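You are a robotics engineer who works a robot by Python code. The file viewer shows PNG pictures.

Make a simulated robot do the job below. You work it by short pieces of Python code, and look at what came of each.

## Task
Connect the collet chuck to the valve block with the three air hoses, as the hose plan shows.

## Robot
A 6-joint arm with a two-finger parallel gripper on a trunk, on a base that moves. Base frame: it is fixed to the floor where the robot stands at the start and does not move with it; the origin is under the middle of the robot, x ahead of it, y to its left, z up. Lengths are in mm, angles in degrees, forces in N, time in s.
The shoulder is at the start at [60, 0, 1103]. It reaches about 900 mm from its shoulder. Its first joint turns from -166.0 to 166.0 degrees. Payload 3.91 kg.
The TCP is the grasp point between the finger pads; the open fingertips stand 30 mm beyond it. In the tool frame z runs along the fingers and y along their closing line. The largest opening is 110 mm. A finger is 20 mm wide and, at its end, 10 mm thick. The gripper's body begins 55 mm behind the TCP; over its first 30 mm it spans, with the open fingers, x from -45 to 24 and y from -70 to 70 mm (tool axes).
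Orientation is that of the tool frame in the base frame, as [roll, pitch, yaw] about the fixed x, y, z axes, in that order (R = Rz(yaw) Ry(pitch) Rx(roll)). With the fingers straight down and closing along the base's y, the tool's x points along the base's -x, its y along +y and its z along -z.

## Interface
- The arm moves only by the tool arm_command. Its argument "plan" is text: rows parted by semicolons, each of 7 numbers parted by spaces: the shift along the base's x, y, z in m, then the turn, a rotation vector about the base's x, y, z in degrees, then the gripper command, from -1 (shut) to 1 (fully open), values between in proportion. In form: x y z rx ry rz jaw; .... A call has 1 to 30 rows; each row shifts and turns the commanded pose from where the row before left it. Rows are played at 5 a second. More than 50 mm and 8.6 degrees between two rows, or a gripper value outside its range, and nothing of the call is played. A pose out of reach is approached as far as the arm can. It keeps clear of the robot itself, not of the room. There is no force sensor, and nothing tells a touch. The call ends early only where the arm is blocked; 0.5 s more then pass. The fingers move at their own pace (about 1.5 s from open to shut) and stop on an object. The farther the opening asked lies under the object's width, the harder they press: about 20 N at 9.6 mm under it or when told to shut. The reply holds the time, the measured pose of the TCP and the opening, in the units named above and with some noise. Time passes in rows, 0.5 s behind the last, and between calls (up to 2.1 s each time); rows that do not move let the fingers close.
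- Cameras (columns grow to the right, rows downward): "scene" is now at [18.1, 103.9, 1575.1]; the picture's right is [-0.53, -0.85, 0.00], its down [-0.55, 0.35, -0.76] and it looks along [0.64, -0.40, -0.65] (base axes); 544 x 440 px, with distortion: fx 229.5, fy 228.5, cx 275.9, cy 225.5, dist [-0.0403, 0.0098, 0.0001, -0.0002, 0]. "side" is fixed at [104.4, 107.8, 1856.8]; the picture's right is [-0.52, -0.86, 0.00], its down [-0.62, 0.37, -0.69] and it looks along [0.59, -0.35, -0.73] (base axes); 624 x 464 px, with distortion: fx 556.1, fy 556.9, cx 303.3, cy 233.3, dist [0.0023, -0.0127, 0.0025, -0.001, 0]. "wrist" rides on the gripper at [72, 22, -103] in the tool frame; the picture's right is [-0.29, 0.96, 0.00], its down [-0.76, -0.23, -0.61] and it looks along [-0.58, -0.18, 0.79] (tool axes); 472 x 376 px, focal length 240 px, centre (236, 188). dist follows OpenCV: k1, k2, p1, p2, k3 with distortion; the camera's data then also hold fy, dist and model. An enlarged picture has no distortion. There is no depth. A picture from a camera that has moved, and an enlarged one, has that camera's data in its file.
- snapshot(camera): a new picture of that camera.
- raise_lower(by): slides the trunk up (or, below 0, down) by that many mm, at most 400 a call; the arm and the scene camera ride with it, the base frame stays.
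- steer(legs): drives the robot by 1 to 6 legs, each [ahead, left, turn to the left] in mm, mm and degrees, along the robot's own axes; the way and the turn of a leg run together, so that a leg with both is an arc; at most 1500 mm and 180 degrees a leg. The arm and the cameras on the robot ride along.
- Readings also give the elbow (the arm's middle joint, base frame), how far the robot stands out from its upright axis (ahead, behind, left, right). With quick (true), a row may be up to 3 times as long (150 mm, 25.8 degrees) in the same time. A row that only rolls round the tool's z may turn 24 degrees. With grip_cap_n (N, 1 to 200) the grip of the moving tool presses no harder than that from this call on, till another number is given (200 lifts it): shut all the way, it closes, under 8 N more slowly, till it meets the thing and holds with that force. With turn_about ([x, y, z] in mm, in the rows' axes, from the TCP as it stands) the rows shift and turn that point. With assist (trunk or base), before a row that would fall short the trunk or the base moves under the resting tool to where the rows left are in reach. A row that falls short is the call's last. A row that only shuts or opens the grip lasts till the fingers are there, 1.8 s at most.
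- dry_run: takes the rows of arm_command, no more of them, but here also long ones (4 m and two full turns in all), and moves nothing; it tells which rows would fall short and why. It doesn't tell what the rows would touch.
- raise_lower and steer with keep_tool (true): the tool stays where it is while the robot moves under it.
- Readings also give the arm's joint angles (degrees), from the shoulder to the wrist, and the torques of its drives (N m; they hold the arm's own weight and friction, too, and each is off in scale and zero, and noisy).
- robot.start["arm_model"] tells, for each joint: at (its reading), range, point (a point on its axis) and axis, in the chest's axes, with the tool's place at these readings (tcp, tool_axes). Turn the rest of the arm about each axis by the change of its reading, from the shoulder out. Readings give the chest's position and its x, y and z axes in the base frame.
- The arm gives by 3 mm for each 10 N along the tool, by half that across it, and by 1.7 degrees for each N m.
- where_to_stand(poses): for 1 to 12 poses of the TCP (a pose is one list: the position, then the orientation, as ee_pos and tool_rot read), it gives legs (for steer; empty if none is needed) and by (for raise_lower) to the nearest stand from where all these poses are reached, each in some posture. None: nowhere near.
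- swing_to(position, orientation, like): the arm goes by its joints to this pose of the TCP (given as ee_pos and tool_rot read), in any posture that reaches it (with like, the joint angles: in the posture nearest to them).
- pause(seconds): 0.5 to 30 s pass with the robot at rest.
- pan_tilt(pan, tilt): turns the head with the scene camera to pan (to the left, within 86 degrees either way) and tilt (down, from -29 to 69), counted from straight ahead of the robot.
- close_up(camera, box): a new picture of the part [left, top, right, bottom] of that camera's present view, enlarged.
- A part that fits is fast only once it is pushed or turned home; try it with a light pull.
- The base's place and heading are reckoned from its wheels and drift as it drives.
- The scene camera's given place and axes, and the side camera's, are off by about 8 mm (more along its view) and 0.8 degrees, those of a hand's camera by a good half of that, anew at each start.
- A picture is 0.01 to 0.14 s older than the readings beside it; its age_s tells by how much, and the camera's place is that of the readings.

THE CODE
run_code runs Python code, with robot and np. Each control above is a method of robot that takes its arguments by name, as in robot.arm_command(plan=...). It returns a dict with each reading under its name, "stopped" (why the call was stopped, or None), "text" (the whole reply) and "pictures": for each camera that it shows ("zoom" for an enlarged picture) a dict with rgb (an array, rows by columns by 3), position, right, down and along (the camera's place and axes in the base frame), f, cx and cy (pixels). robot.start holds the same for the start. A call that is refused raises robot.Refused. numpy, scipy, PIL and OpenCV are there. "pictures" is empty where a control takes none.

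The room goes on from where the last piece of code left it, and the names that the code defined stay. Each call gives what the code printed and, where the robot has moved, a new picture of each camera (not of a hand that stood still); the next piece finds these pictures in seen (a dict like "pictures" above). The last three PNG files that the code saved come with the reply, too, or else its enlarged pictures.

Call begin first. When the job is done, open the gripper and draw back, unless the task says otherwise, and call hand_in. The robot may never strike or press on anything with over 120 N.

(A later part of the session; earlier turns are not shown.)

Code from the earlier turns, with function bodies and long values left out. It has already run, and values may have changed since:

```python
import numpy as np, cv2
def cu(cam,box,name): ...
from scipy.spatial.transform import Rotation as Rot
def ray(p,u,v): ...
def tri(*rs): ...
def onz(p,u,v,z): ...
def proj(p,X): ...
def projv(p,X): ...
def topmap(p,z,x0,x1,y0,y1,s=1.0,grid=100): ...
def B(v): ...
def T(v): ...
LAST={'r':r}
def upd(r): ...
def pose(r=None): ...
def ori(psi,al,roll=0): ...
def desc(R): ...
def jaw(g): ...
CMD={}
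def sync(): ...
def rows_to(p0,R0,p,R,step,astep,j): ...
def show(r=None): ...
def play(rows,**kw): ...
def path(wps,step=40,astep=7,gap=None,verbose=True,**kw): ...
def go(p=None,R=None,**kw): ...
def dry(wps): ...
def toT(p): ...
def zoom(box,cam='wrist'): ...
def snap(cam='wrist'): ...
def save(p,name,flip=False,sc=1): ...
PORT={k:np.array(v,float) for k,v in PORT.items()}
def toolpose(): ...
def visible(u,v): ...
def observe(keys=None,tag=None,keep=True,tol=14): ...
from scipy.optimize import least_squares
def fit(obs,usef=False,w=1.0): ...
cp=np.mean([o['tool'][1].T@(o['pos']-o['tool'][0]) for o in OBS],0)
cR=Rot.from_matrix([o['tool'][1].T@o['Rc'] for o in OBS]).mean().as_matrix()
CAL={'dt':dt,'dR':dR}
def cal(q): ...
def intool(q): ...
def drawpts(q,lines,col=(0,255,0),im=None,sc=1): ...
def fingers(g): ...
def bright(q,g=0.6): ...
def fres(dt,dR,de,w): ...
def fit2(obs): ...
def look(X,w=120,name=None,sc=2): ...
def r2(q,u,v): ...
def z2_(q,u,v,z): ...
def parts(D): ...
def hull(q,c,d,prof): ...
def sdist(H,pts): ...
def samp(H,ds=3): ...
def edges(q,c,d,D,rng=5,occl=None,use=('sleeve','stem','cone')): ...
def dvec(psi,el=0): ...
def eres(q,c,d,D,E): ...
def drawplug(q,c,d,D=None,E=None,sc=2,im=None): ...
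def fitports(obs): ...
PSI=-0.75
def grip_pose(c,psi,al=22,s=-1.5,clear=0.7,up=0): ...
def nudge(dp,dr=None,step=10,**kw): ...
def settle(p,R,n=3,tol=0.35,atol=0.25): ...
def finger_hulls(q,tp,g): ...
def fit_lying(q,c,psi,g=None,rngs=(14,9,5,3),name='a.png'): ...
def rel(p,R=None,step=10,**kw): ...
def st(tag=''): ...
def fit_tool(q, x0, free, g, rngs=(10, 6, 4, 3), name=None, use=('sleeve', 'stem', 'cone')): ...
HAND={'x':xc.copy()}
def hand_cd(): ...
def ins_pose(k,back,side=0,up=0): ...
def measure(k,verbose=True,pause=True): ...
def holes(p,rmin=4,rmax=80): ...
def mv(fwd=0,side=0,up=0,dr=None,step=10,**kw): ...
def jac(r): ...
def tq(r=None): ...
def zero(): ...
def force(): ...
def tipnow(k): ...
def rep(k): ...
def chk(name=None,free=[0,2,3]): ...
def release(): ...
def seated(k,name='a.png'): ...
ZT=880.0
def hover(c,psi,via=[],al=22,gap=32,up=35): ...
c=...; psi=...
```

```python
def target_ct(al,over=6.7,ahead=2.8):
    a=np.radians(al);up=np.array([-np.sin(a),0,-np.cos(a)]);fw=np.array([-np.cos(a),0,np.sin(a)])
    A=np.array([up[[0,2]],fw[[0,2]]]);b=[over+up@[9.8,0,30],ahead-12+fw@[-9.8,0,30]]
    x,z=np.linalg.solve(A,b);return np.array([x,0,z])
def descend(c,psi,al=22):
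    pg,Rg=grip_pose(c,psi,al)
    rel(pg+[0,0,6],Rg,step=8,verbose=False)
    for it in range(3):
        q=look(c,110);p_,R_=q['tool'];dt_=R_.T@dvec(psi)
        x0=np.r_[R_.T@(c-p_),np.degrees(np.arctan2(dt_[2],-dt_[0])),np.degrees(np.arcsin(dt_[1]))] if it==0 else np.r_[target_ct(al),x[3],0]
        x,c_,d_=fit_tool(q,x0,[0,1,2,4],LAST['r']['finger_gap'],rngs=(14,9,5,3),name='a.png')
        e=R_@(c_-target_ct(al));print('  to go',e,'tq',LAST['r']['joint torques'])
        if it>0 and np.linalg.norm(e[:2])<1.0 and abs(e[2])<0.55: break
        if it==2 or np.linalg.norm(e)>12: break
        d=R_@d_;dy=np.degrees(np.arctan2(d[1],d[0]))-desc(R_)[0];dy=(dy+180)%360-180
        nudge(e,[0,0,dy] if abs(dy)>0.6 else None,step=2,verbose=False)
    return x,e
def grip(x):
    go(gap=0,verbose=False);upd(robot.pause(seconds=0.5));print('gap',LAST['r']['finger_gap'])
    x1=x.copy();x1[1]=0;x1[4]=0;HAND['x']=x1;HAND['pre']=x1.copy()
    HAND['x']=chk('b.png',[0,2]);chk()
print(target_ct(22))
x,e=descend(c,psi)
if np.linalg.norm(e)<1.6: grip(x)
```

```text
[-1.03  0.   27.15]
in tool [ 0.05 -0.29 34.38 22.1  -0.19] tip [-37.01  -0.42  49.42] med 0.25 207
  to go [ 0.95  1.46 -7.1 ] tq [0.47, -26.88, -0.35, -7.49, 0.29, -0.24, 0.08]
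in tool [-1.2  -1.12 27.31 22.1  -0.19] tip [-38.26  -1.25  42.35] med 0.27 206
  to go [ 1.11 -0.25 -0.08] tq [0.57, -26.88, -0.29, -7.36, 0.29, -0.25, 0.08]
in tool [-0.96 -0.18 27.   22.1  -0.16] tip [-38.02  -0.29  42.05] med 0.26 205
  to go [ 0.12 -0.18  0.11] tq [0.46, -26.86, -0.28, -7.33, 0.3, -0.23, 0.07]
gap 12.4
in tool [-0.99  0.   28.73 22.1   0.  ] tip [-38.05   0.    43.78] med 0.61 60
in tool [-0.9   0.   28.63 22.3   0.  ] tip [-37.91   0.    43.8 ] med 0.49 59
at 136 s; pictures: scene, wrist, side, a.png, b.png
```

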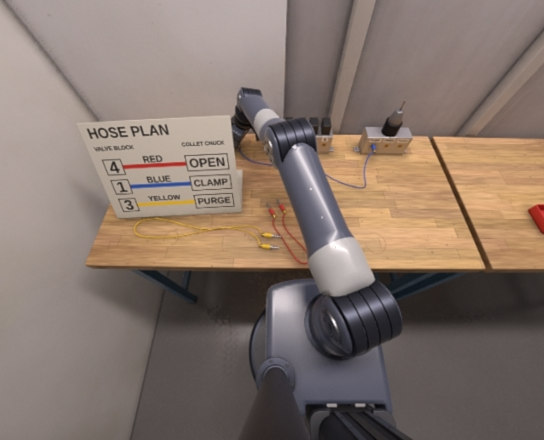

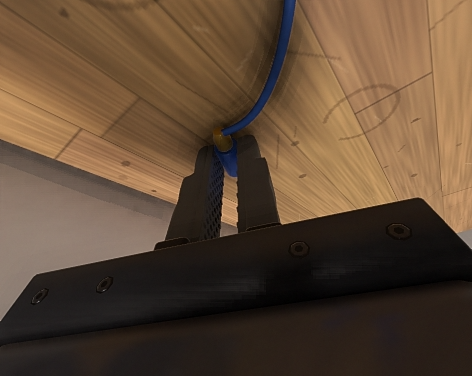

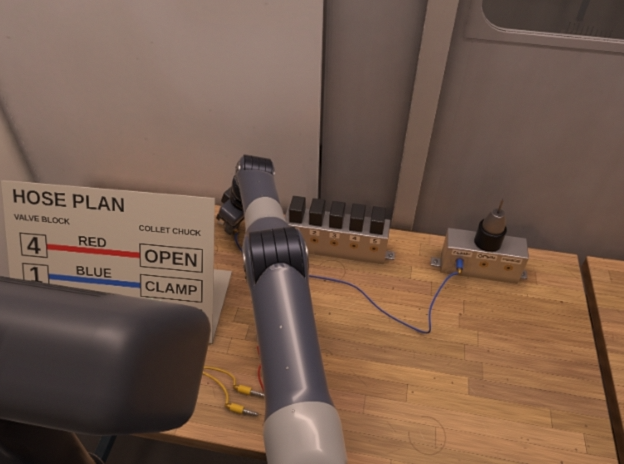

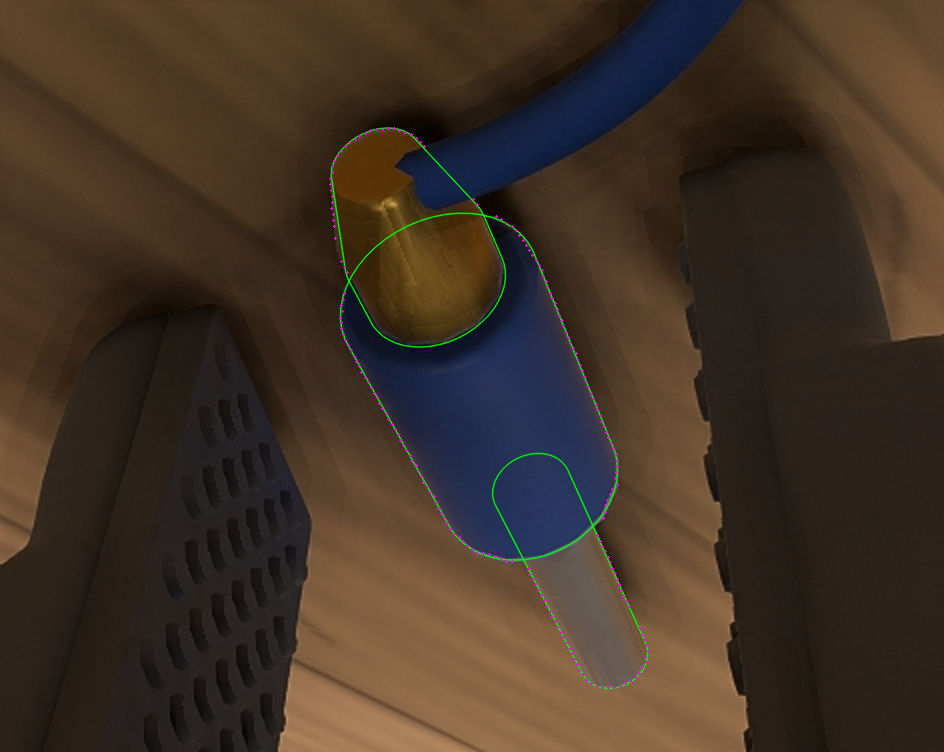

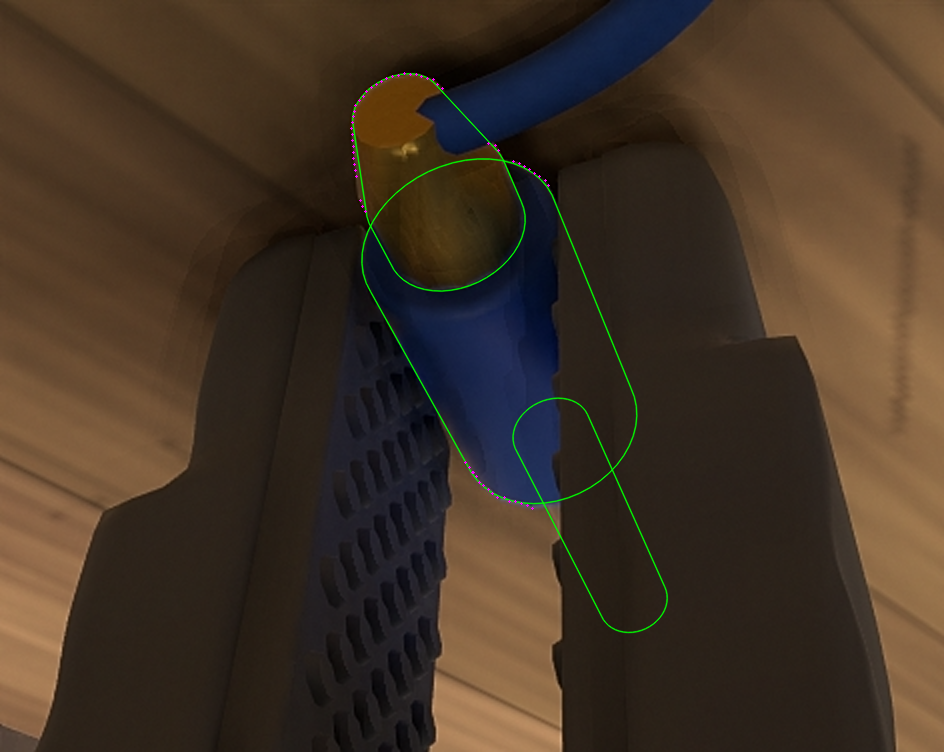

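```python
def touch(maxn=5):
    zero()
    for i in range(maxn):
        nudge([0,0,-0.8],verbose=False);F_=force();print('  z',pose()[0][2],'F',F_.round(1))
        if F_[2]<-1.8: break
def grip(x,touchdown=True):
    if touchdown: touch()
    q=zoom([172,118,282,206]);x,_,_=fit_tool(q,x,[0,1,2,4],LAST['r']['finger_gap'],name='a.png')
    go(gap=0,verbose=False);upd(robot.pause(seconds=0.5));print('gap',LAST['r']['finger_gap'])
    x1=x.copy();x1[1]=0;x1[4]=0;HAND['x']=x1;HAND['pre']=x1.copy()
    HAND['x']=chk('b.png',[0,2]);chk()
go(gap=30,verbose=False);nudge(0.7*dvec(psi),verbose=False)
grip(x)
```

```text
z 911.9 F [ 0.3 -0.1 -0.4]
  z 911.9 F [ 1.1  0.3 -3.1]
in tool [-0.11  1.14 25.8  22.1  -0.65] tip [-37.17   0.68  40.85] med 0.25 206
gap 12.9
in tool [-0.64  0.   26.67 22.1   0.  ] tip [-37.71   0.    41.72] med 0.47 62
in tool [-0.83  0.   26.84 21.66  0.  ] tip [-38.01   0.    41.6 ] med 0.44 57
at 140 s; pictures: scene, wrist, side, a.png, b.png
```

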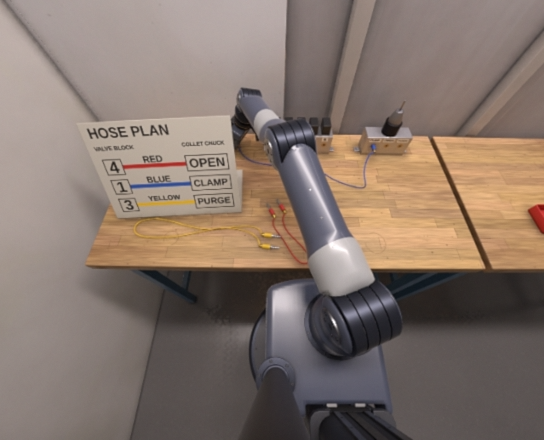

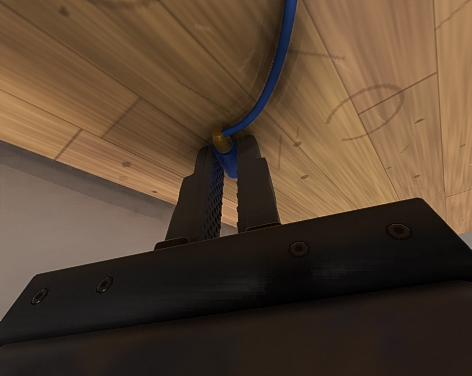

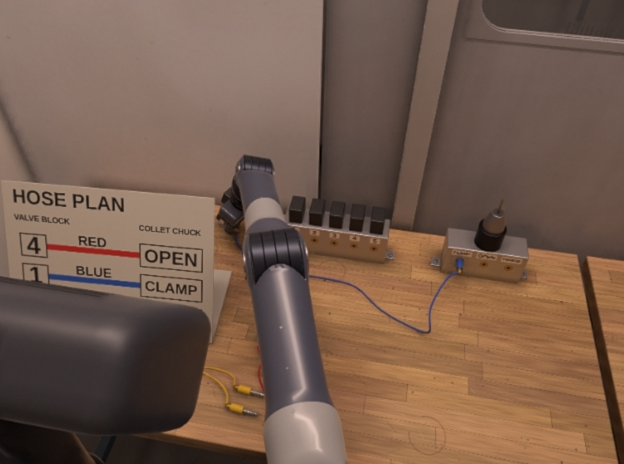

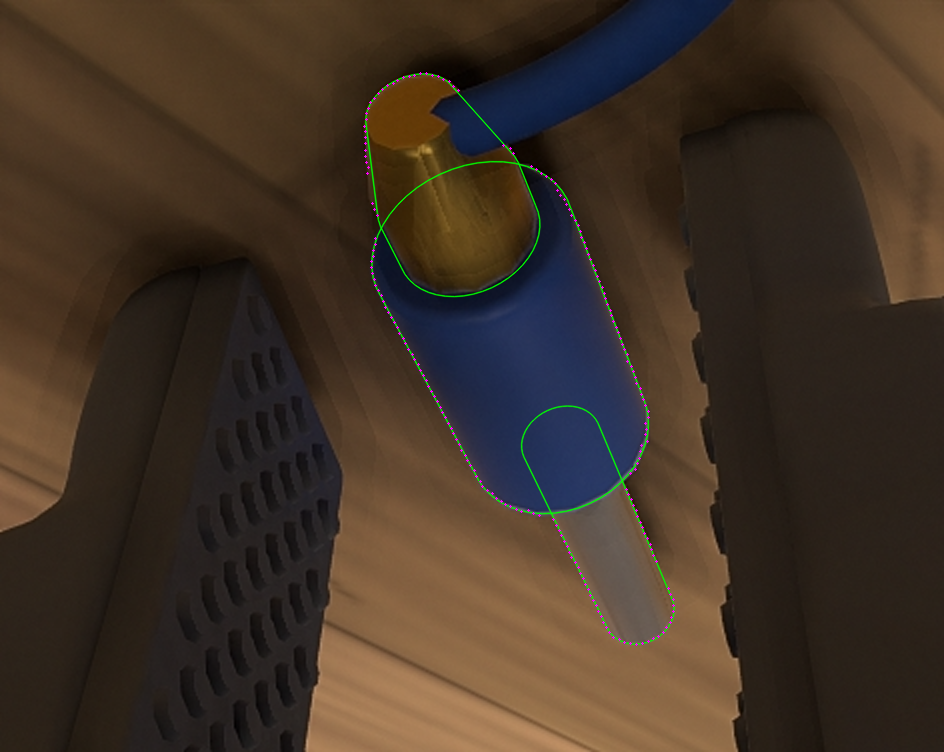

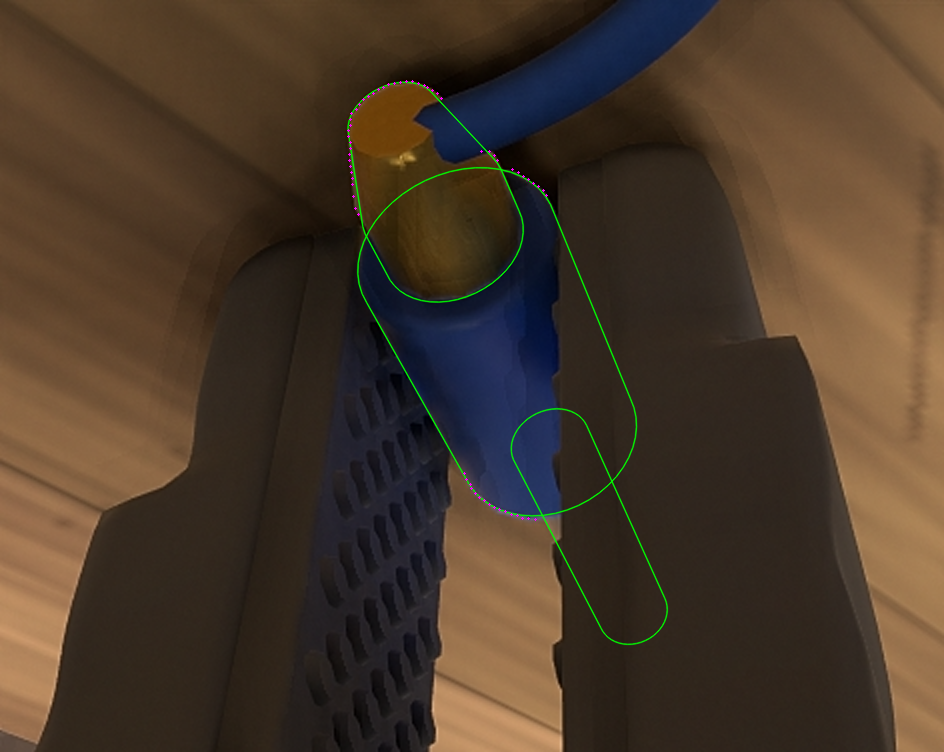

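```python
nudge([0,0,25],step=8,verbose=False)
W=[(CMD['p']+[-25,-15,30],None),((810,410,975),ori(40,22)),((770,345,970),ori(5,22)),ins_pose('1',30,14.5,3)]
path(W,step=20,astep=4)
HAND['x']=chk('b.png',[0,2]);chk()
def approach(k):
    p,R=ins_pose(k,6,14.5);rel(p,R,step=10,verbose=False)
    e,ang=measure(k)
    mv(e[0]-4,-e[1],-e[2],dr=[0,ang[1] if abs(ang[1])>0.4 else 0,-ang[0] if abs(ang[0])>0.4 else 0])
    e2,ang=measure(k);return e2
e=approach('1')
```

```text
pos [781.37 328.13 955.4 ] ori [-0.73 21.9   0.19] gap 12.8 q [-19.4, 47.2, 0.0, 79.4, -12.9, 33.1, 29.1] stop None err [-1.07 -4.72 -1.47]
in tool [-0.62  0.   26.57 22.1   0.  ] tip [-37.68   0.    41.62] med 0.41 60
in tool [-0.66  0.   26.57 21.93  0.  ] tip [-37.77   0.    41.51] med 0.41 61
1 holes ['1', '3', '4', '5'] shift [ 0.9   0.46 -0.11] res [ 0.06  0.29  0.02  0.04 -0.02 -0.1  -0.08 -0.23] | back,side,up [ 6.26 15.55  0.28] yaw,el [-0.23  0.32] tq [0.46, -21.2, -0.42, -6.08, -0.12, -0.38, 0.07]
1 holes ['3', '4', '5'] shift [1.2  0.62 1.75] res [ 0.01  0.06 -0.02  0.01 -0.   -0.08] | back,side,up [ 2.94 -0.48  1.01] yaw,el [-0.45  0.43] tq [0.54, -20.82, -0.35, -6.24, -0.13, -0.38, 0.09]
at 149 s; pictures: scene, wrist, side, b.png
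```

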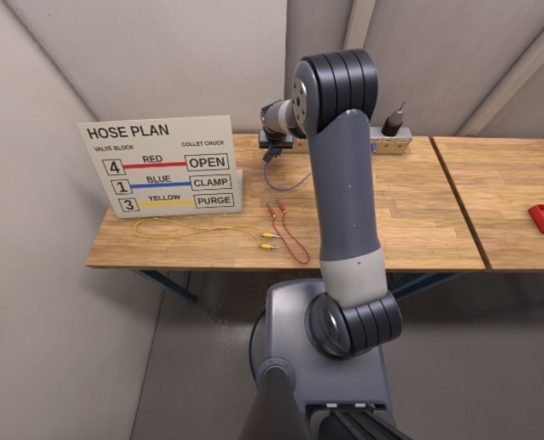

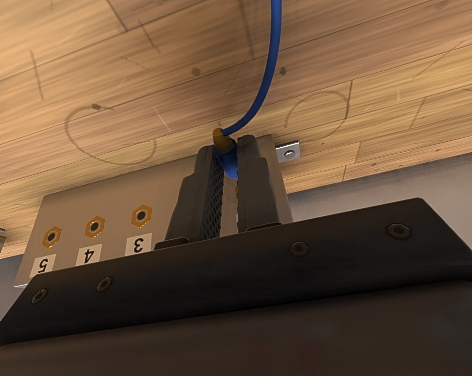

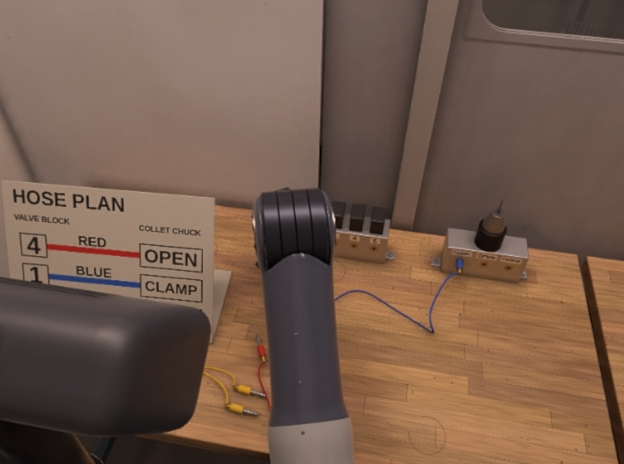

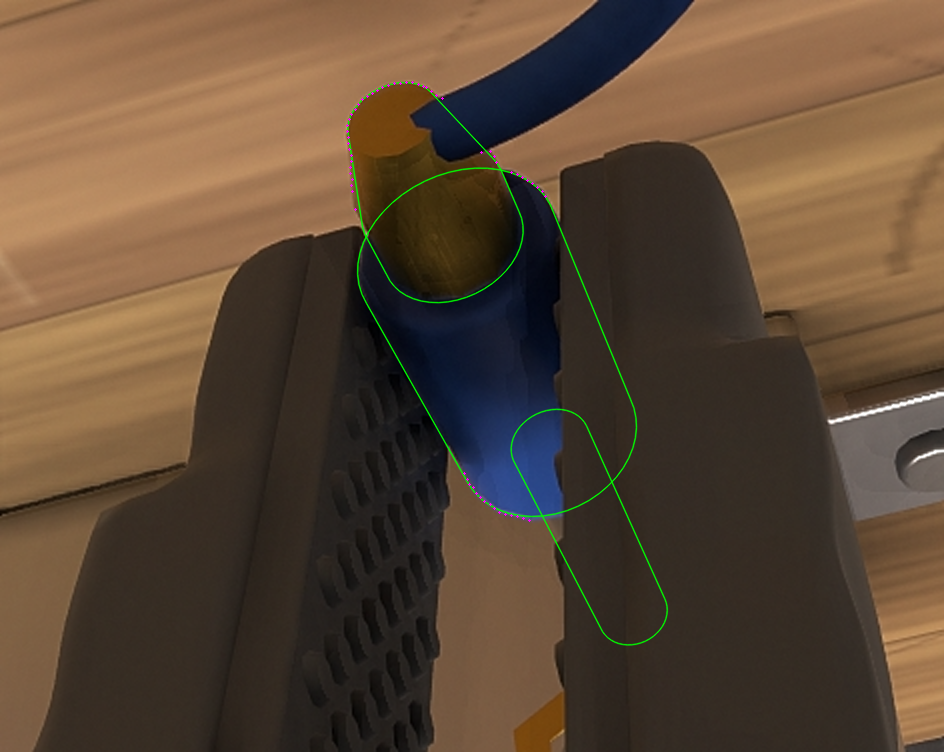

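```python
def measure(k,verbose=True,pause=True):
    grp=list('12345') if k in '12345' else ['CLAMP','OPEN','PURGE']
    if pause: upd(robot.pause(seconds=0.5))
    s=cal(snap());obs=[]
    for kk in grp:
        u,v=proj(s,PORT[kk])
        if not(15<u<457 and 15<v<361): continue
        bx=np.clip(u-39,0,472-78);by=np.clip(v-31,0,376-62)
        q=cal(zoom([bx,by,bx+78,by+62]));pu=proj(q,PORT[kk]);dist=(PORT[kk]-q['position'])@q['along']
        hs=[h for h in holes(q) if np.hypot(h[0]-pu[0],h[1]-pu[1])<5*q['f']/dist]
        if len(hs)==1: obs.append((kk,q,hs[0]))
    Rc=np.stack([s['right'],s['down'],s['along']],1)
    Rt=Rc@(cR@CAL['dR']).T;pt=s['position']-Rt@(cp+cR@CAL['dt'])
    def res(x):
        out=[];Rr=Rot.from_rotvec([x[3],0,x[4]],degrees=True).as_matrix()
        for kk,q,h in obs:
            c=Rc.T@(PORT[k]+Rr@(PORT[kk]-PORT[k])+x[:3]-s['position'])
            out+=[(c[0]-(h[0]-q['cx'])/q['f']*c[2])/0.04,(c[1]-(h[1]-q['cy'])/q['f']*c[2])/0.04]
        return np.r_[out,(x[:3]-[0.6,0.3,0.5])/0.9,x[3:]/0.2]
    so=least_squares(res,np.zeros(5));dl=so.x[:3]
    c_,d_=hand_cd();tip=pt+Rt@(c_+40*d_);e=tip-(PORT[k]+dl);d=Rt@d_
    out=np.array([-e@dvec(PSI),e@dvec(PSI+90),e[2]])
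    ang=np.degrees([np.arctan2(d[1],d[0]),np.arcsin(d[2])])-[PSI,0]
    if verbose: print(k,'holes',[o[0] for o in obs],'shift',so.x,'res %.2f'%(np.abs(np.r_[0,so.fun[:-5]]).max()*0.04),'| back,side,up',out,'yaw,el',ang)
    return out,ang
def start(k):
    for it in range(5):
        e,ang=measure(k)
        if np.hypot(e[1],e[2])<0.6: break
        mv(e[0]-2.5,-0.7*e[1],-0.7*e[2])
    zero();mv(e[0]-0.5,-0.5*e[1],-0.5*e[2],step=1.3);rep(k)
    for i in range(3):
        mv(2.5,step=1.3);rep(k)
        if np.linalg.norm(force())>6: break
    e,ang=measure(k);chk('a.png');return e
e=start('1')
```

```text
1 holes ['3', '4', '5'] shift [ 1.33  0.56  1.44 -0.1   0.01] res 0.01 | back,side,up [ 3.   -0.36  1.34] yaw,el [-0.45  0.44]
1 holes ['3', '4', '5'] shift [ 1.35  0.54  1.45 -0.1   0.  ] res 0.01 | back,side,up [ 3.01 -0.34  1.32] yaw,el [-0.45  0.44]
1 holes ['3', '4', '5'] shift [ 0.36  1.53 -0.71 -0.05  0.02] res 0.01 | back,side,up [ 2.56 -0.3  -0.44] yaw,el [-0.33  0.37]
tip [-0.39  0.76  0.09] F [ 0.1  0.4 -0.8] lag [ 0.1  3.4 -0.3] ori [-1.02 22.4   0.18] gap 12.8
tip [-2.09 -0.17  0.7 ] F [ 1.7  2.4 -1.7] lag [ 0.9  4.  -1. ] ori [-1.21 22.3  -0.28] gap 12.8
tip [-2.9  -0.19 -0.51] F [ 2.   2.2 -2.5] lag [2.6 4.  0.3] ori [-1.11 22.4  -0.28] gap 12.8
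tip [-6.59 -0.07  0.19] F [ 1.9  2.3 -1.9] lag [ 1.4  3.9 -0.4] ori [-1.11 22.4  -0.28] gap 12.8
1 holes ['3', '4', '5'] shift [ 0.63 -0.07  0.04 -0.01  0.12] res 0.01 | back,side,up [-7.   -0.13  0.2 ] yaw,el [-0.24  0.3 ]
in tool [-0.81  0.   26.69 21.78  0.  ] tip [-37.95   0.    41.53] med 0.37 60
at 154 s; pictures: scene, wrist, side, a.png
```

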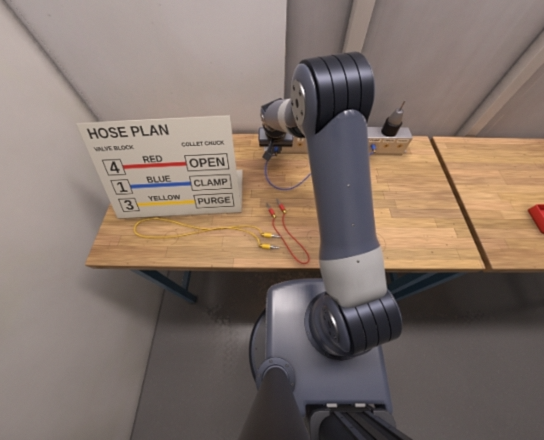

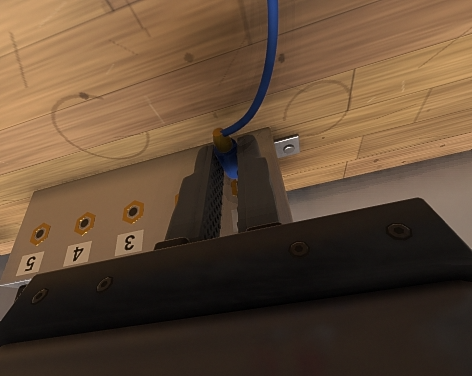

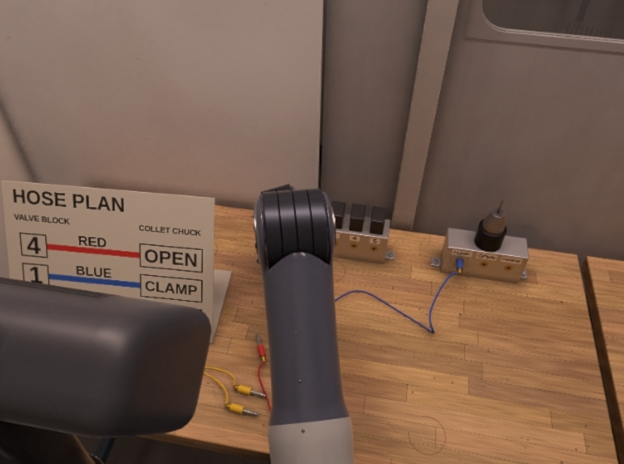

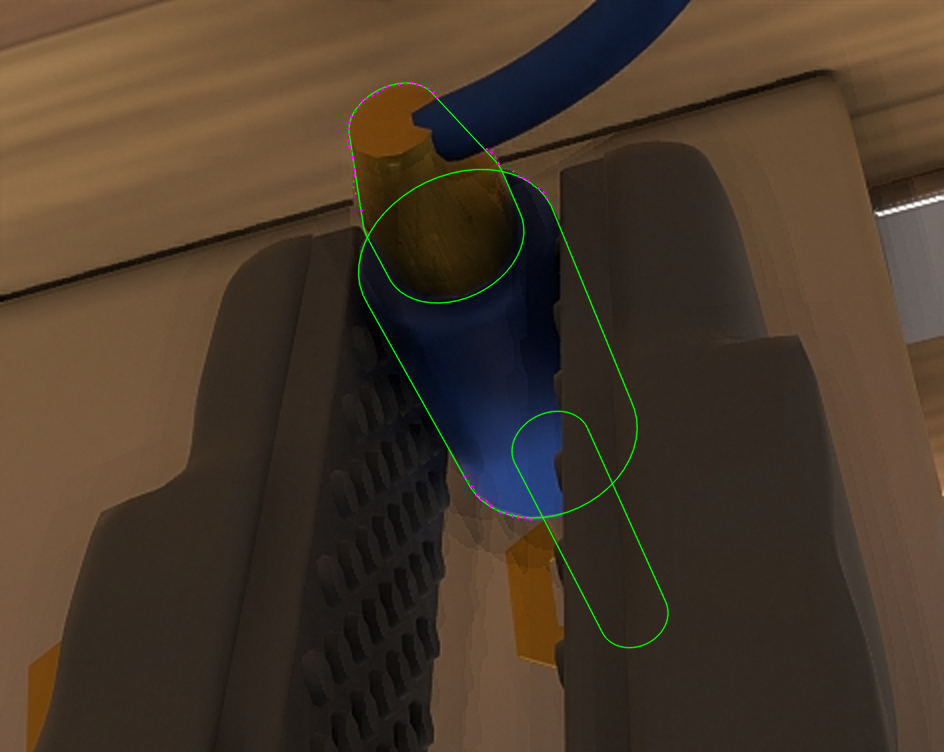

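```python
def home(k):
    for i in range(22):
        F_=force()
        mv(2,-0.1*np.clip(F_[1],-4,4)*(abs(F_[1])>2),-0.12*np.clip(F_[2]+0.15*F_[0],-4,4)*(abs(F_[2]+0.15*F_[0])>2),step=1.0);F_=force()
        print('(%.1f:%.0f)'%(-tipnow(k)[0],F_[0]),end=' ')
        if np.linalg.norm(F_)>19: break
    print();rep(k);e,_=measure(k);chk()
    if e[0]>-27: print('NOT HOME');return False
    mv(-9,step=1.5)
    for i in range(7):
        mv(-1.3,step=0.7)
        if force()[0]<-11.5: break
    rep(k);e2,_=measure(k);chk('a.png')
    if e2[0]>-26.6: print('CAME OUT');return False
    mv(10,step=1.5);rep(k);mv(-force()[0]*0.45,step=1.5);rep(k)
    return True
if home('1'):
    release();go(CMD['p']+[0,0,0],ori(-10,22),gap=70);seated('1','b.png')
```

```text
(8.7:3) (9.6:3) (10.2:4) (13.2:4) (15.3:3) (16.1:6) (16.9:9) (17.3:11) (17.8:13) (22.5:10) (24.3:10) (26.4:10) (28.2:10) (28.7:14) (28.8:18) (28.9:23) 
tip [-28.93  -0.57   0.04] F [22.7 -0.7 -0.9] lag [10.5  4.2 -1.1] ori [-0.77 21.1  -0.19] gap 12.9
1 holes ['2', '3', '4'] shift [ 1.19 -0.61  0.77 -0.    0.06] res 0.01 | back,side,up [-28.1   -0.2   -0.26] yaw,el [-0.05 -1.05]
in tool [-0.74  0.   26.77 21.23  0.  ] tip [-38.03   0.    41.25] med 0.30 61
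tip [-27.1   -1.07   0.75] F [-11.9  -2.6   5.7] lag [-2.4  5.2 -0.4] ori [-0.56 22.7   0.09] gap 12.8
1 holes ['2', '3', '4'] shift [ 0.82 -0.32  0.19 -0.07  0.09] res 0.01 | back,side,up [-26.51  -0.22   0.46] yaw,el [0.18 0.57]
in tool [-0.76  0.   26.69 21.6   0.  ] tip [-37.95   0.    41.41] med 0.26 62
CAME OUT
at 171 s; pictures: scene, wrist, side, a.png
```

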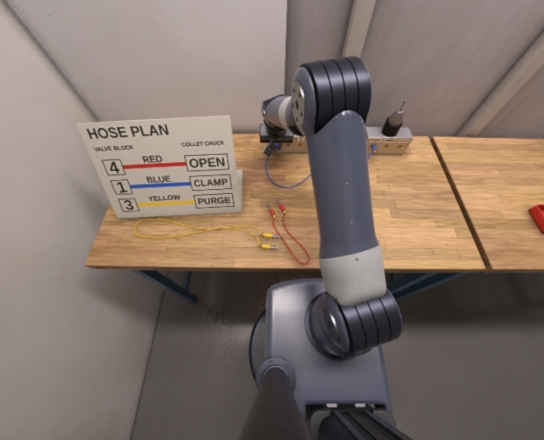

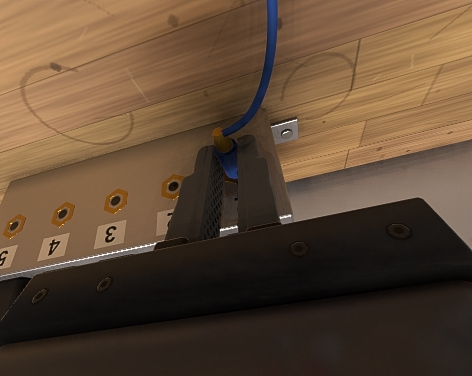

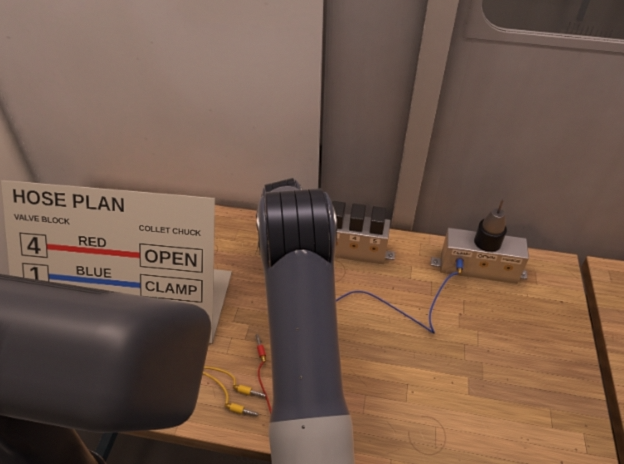

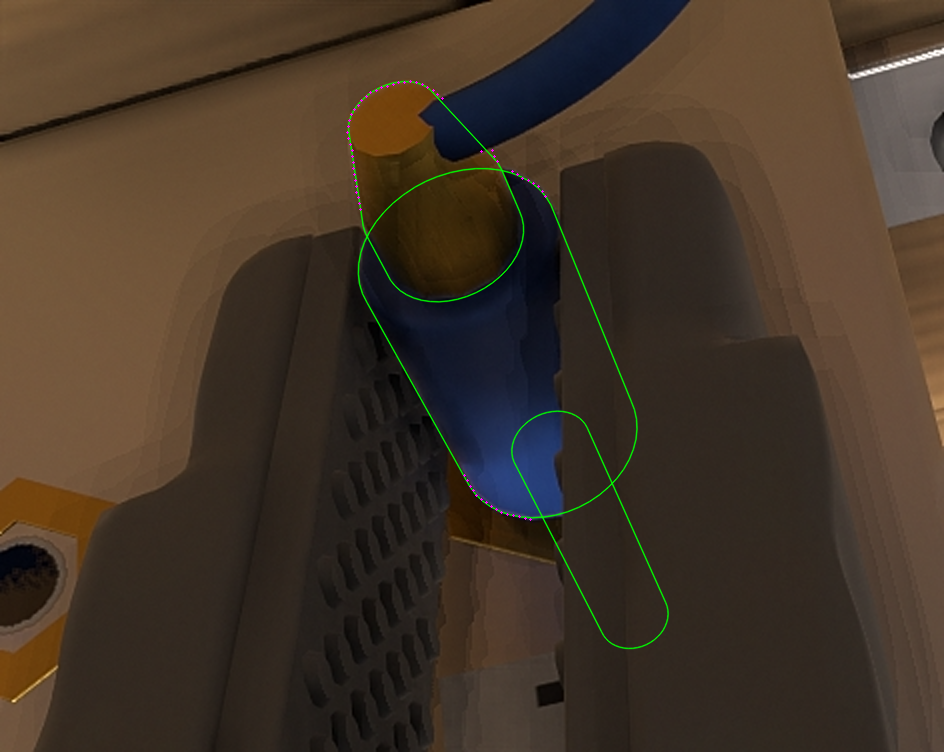

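```python
def log(k):
    e,_=measure(k,verbose=False);F_=force();print('depth %.2f side %.2f up %.2f'%(-e[0],e[1],e[2]),'F',F_.round(1));return e,F_
mv(7,0.5,0,step=1.5);log('1')
for i in range(8):
    mv(1.5,step=0.75);e,F_=log('1')
    if F_[0]>23: break
print('pull')
mv(-9.5,step=1.5);log('1')
for i in range(9):
    mv(-0.9,step=0.5);e,F_=log('1')
    if F_[0]<-13 or -e[0]<26: break
chk('a.png')
```

```text
depth 26.46 side -0.25 up 0.36 F [ 6.5 -0.8  0.1]
depth 27.10 side -0.12 up 0.51 F [ 9.4 -0.9 -2.1]
depth 27.95 side -0.16 up 0.32 F [10.5 -0.7 -1.8]
depth 28.38 side -0.46 up -0.10 F [16.   0.4 -2.5]
depth 28.39 side -0.47 up -0.08 F [17.5 -0.9 -2.2]
depth 28.24 side -0.34 up -0.18 F [21.6  0.6 -0.6]
depth 28.16 side -0.23 up -0.19 F [24.   1.1 -0.8]
pull
depth 27.88 side -0.03 up 0.19 F [ 4.2 -0.7  0.3]
depth 27.75 side -0.01 up 0.28 F [ 2.7 -0.7  1.3]
depth 27.81 side -0.04 up 0.31 F [-2.7 -0.6  1.8]
depth 27.78 side -0.02 up 0.33 F [-2.8 -0.7  1.7]
depth 27.93 side -0.12 up 0.29 F [-5.2 -0.6  2.3]
depth 28.01 side -0.13 up 0.27 F [-8.  -0.6  2.8]
depth 28.25 side -0.28 up 0.16 F [-10.8   1.5   3.1]
depth 27.76 side -0.11 up 0.49 F [-13.4   1.7   3.8]
in tool [-0.74  0.   26.71 21.23  0.  ] tip [-38.03   0.    41.2 ] med 0.32 62
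at 189 s; pictures: scene, wrist, side, a.png
```

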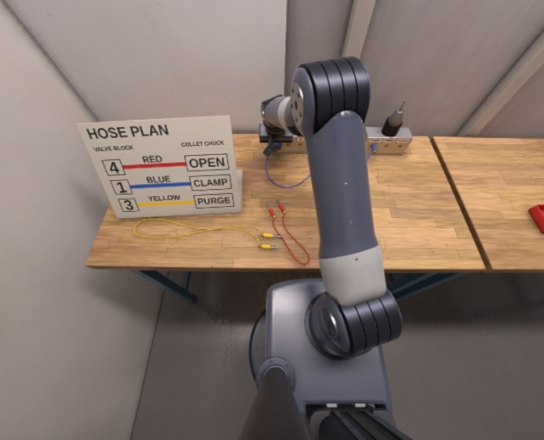

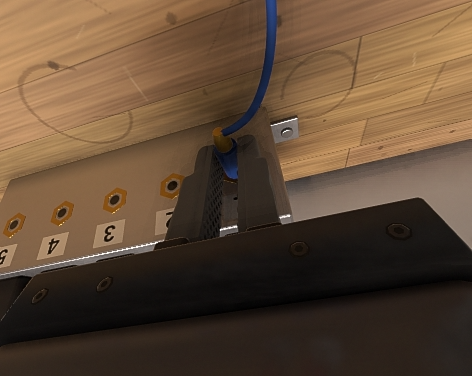

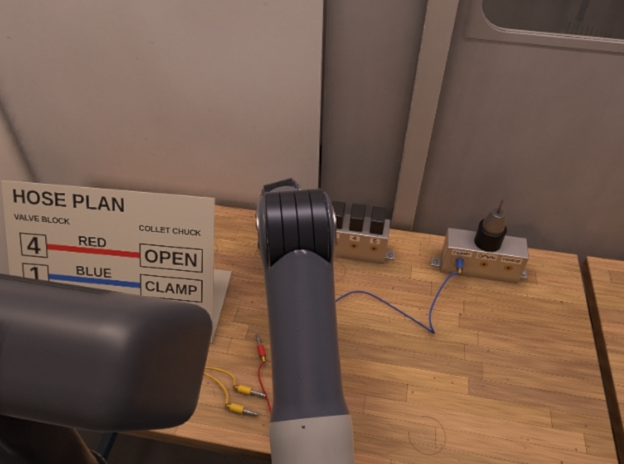

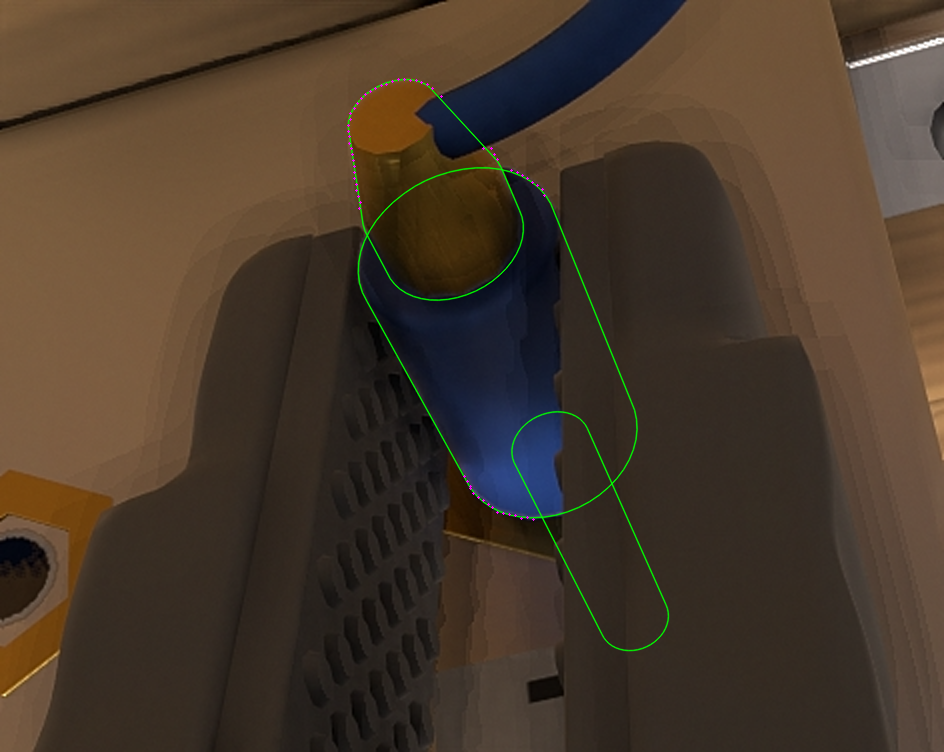

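```python
def finish(k):
    mv(7,step=1.5)
    for i in range(8):
        mv(1.5,step=0.75)
        if force()[0]>16: break
    log(k);mv(-(force()[0]-1.5)*0.42,step=1.5);log(k)
def home(k):
    for i in range(24):
        F_=force()
        mv(2,-0.1*np.clip(F_[1],-4,4)*(abs(F_[1])>2),-0.12*np.clip(F_[2]+0.15*F_[0],-4,4)*(abs(F_[2]+0.15*F_[0])>2),step=1.0);F_=force()
        print('(%.1f:%.0f)'%(-tipnow(k)[0],F_[0]),end=' ')
        if np.linalg.norm(F_)>19: break
    print();e,_=log(k);chk()
    if e[0]>-27: print('NOT HOME');return False
    mv(-8,step=1.5)
    for i in range(8):
        mv(-1.0,step=0.7)
        if force()[0]<-6: break
    e2,_=log(k);chk('a.png')
    if e2[0]>-26.8: print('CAME OUT');return False
    finish(k);return True
finish('1');release();go(CMD['p']+[0,0,0],ori(-10,22),gap=70);seated('1','b.png')
go((700,200,1040),ori(0,22))
R0=look((600,330,887),200,'c.png')
```

```text
depth 27.88 side -0.04 up 0.38 F [15.3  1.6 -2.2]
depth 27.95 side -0.06 up 0.41 F [ 2.7 -0.5 -1. ]
pos [809.8  318.53 997.2 ] ori [-10.22  22.1    0.19] gap 70.0 q [-18.7, 46.6, 0.0, 71.8, -14.9, 42.7, 37.5] stop None err [ 0.77 -3.58  0.12]
pos [ 702.42  194.08 1039.5 ] ori [-0.14 22.3  -0.09] gap 70.0 q [-4.7, 25.8, 0.0, 98.4, -3.0, 33.6, 6.2] stop None err [ 2.42 -5.92 -0.5 ]
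at 201 s; pictures: scene, wrist, side, b.png, c.png
```

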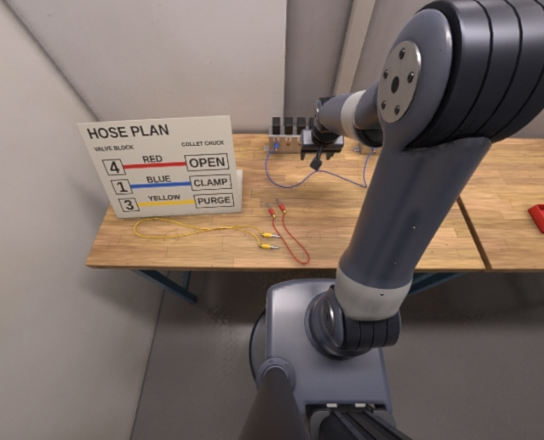

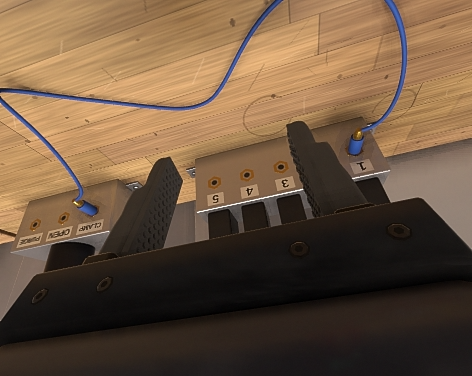

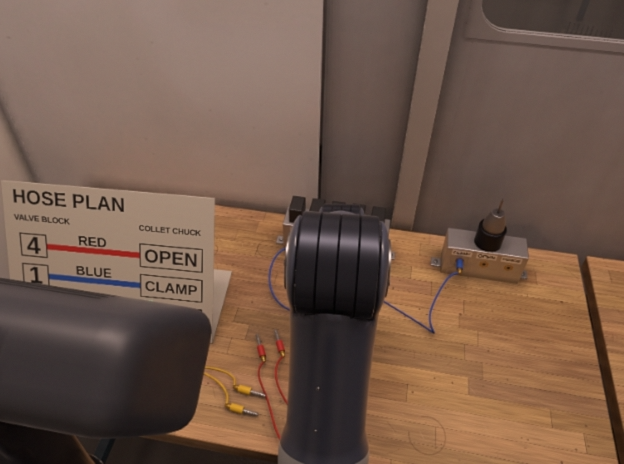

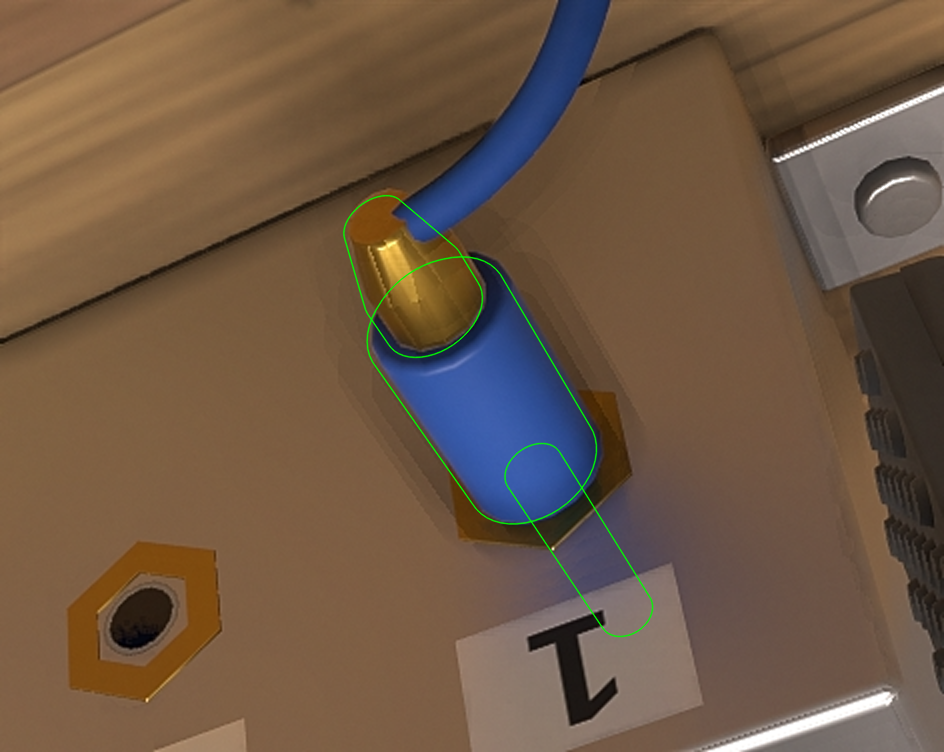

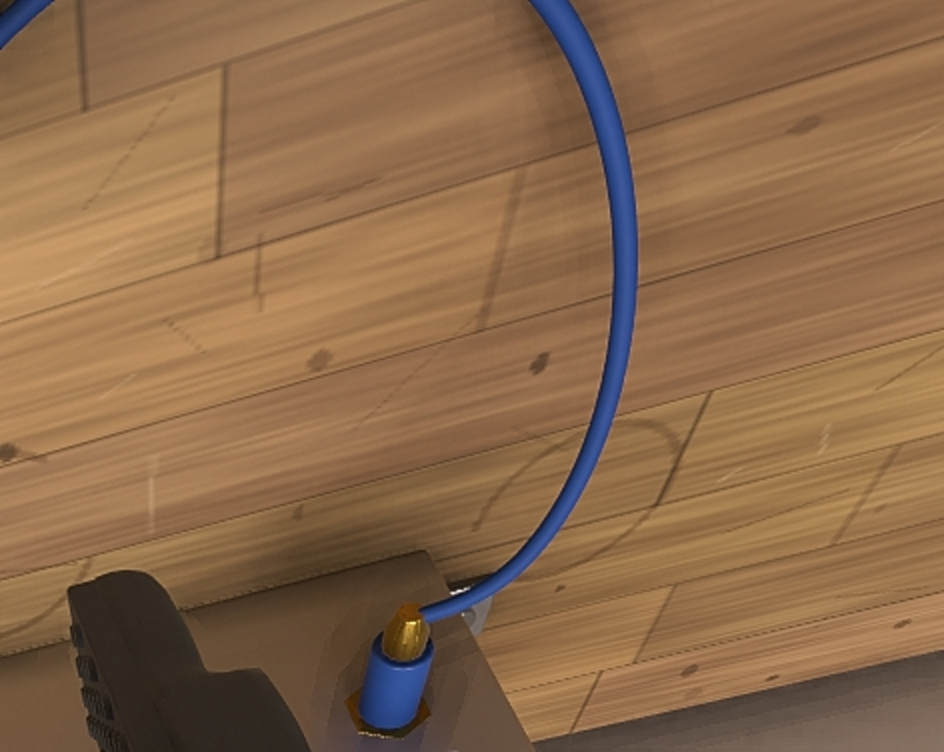

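```python
go((680,200,1070),ori(0,15))
r=upd(robot.raise_lower(by=-130,keep_tool=True));print(r['text']);sync();show()
pg,Rg=grip_pose((600,300,887),25)
dry([((580,280,1000),ori(20,20)),(pg,Rg)])
```

```text
pos [ 680.96  195.28 1068.5 ] ori [-0.03 15.4  -0.1 ] gap 70.0 q [-4.6, 22.3, 0.0, 95.7, -1.6, 46.7, 5.0] stop None err [ 0.96 -4.72 -1.5 ]
clock: 204.1
ee_pos: [635.5, -307.5, 1068.8]
tool_rot: [-179.9, 15.3, 138.2]
finger_gap: 70.0
joint angles: [-4.6, 14.6, 0.0, 81.8, -1.2, 68.3, 4.3]
joint torques: [0.77, -11.64, -0.31, -7.18, 0.02, -0.36, 0.06]
elbow: [335.3, -68.7, 1333.7]
trunk travel left (down, up): [-413.0, 177.0]
robot x, y, heading: [240.8, 7.8, -42.3]
stands out: [535.0, 296.0, 296.0, 296.0]
chest position: [241.2, 11.4, 974.1]
chest axes: [[0.7379, -0.6749, -0.0004], [0.6749, 0.7379, -0.0005], [0.0006, 0.0001, 1.0]]
head pan, tilt: [0.1, 62.0]
pos [ 678.71  194.35 1068.8 ] ori [-0.03 15.3  -0.1 ] gap 70.0 q [-4.6, 14.6, 0.0, 81.8, -1.2, 68.3, 4.3] stop None err [0. 0. 0.]
every row is in reach
at 204 s; pictures: scene, wrist, side
```

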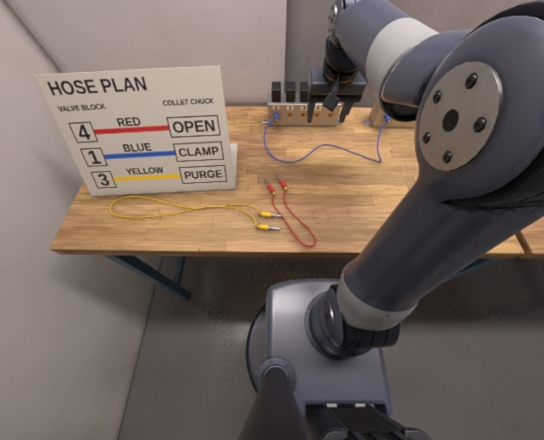

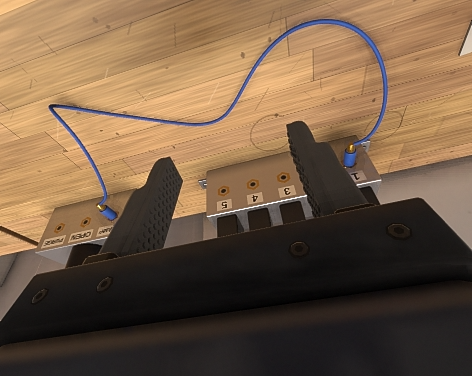

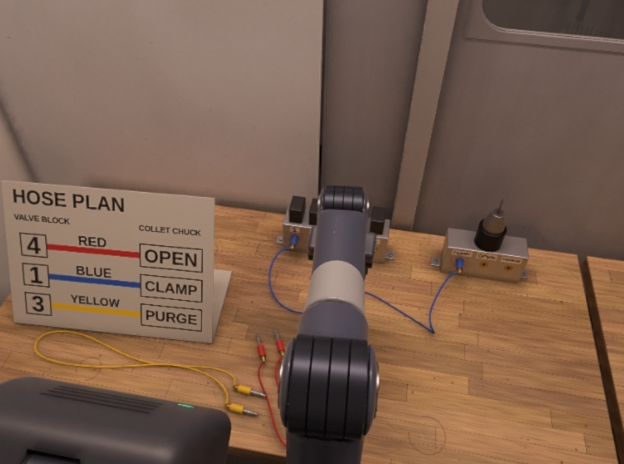

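```python
go((580,290,990),ori(22,20),gap=70)
R0=look((595,315,887),140,'a.png')
```

```text
pos [580.76 289.34 989.9 ] ori [21.87 19.9   0.19] gap 70.0 q [-19.2, 5.0, 0.0, 107.8, 1.8, 47.3, -4.2] stop None err [ 0.76 -0.66 -0.1 ]
at 206 s; pictures: scene, wrist, side, a.png
```

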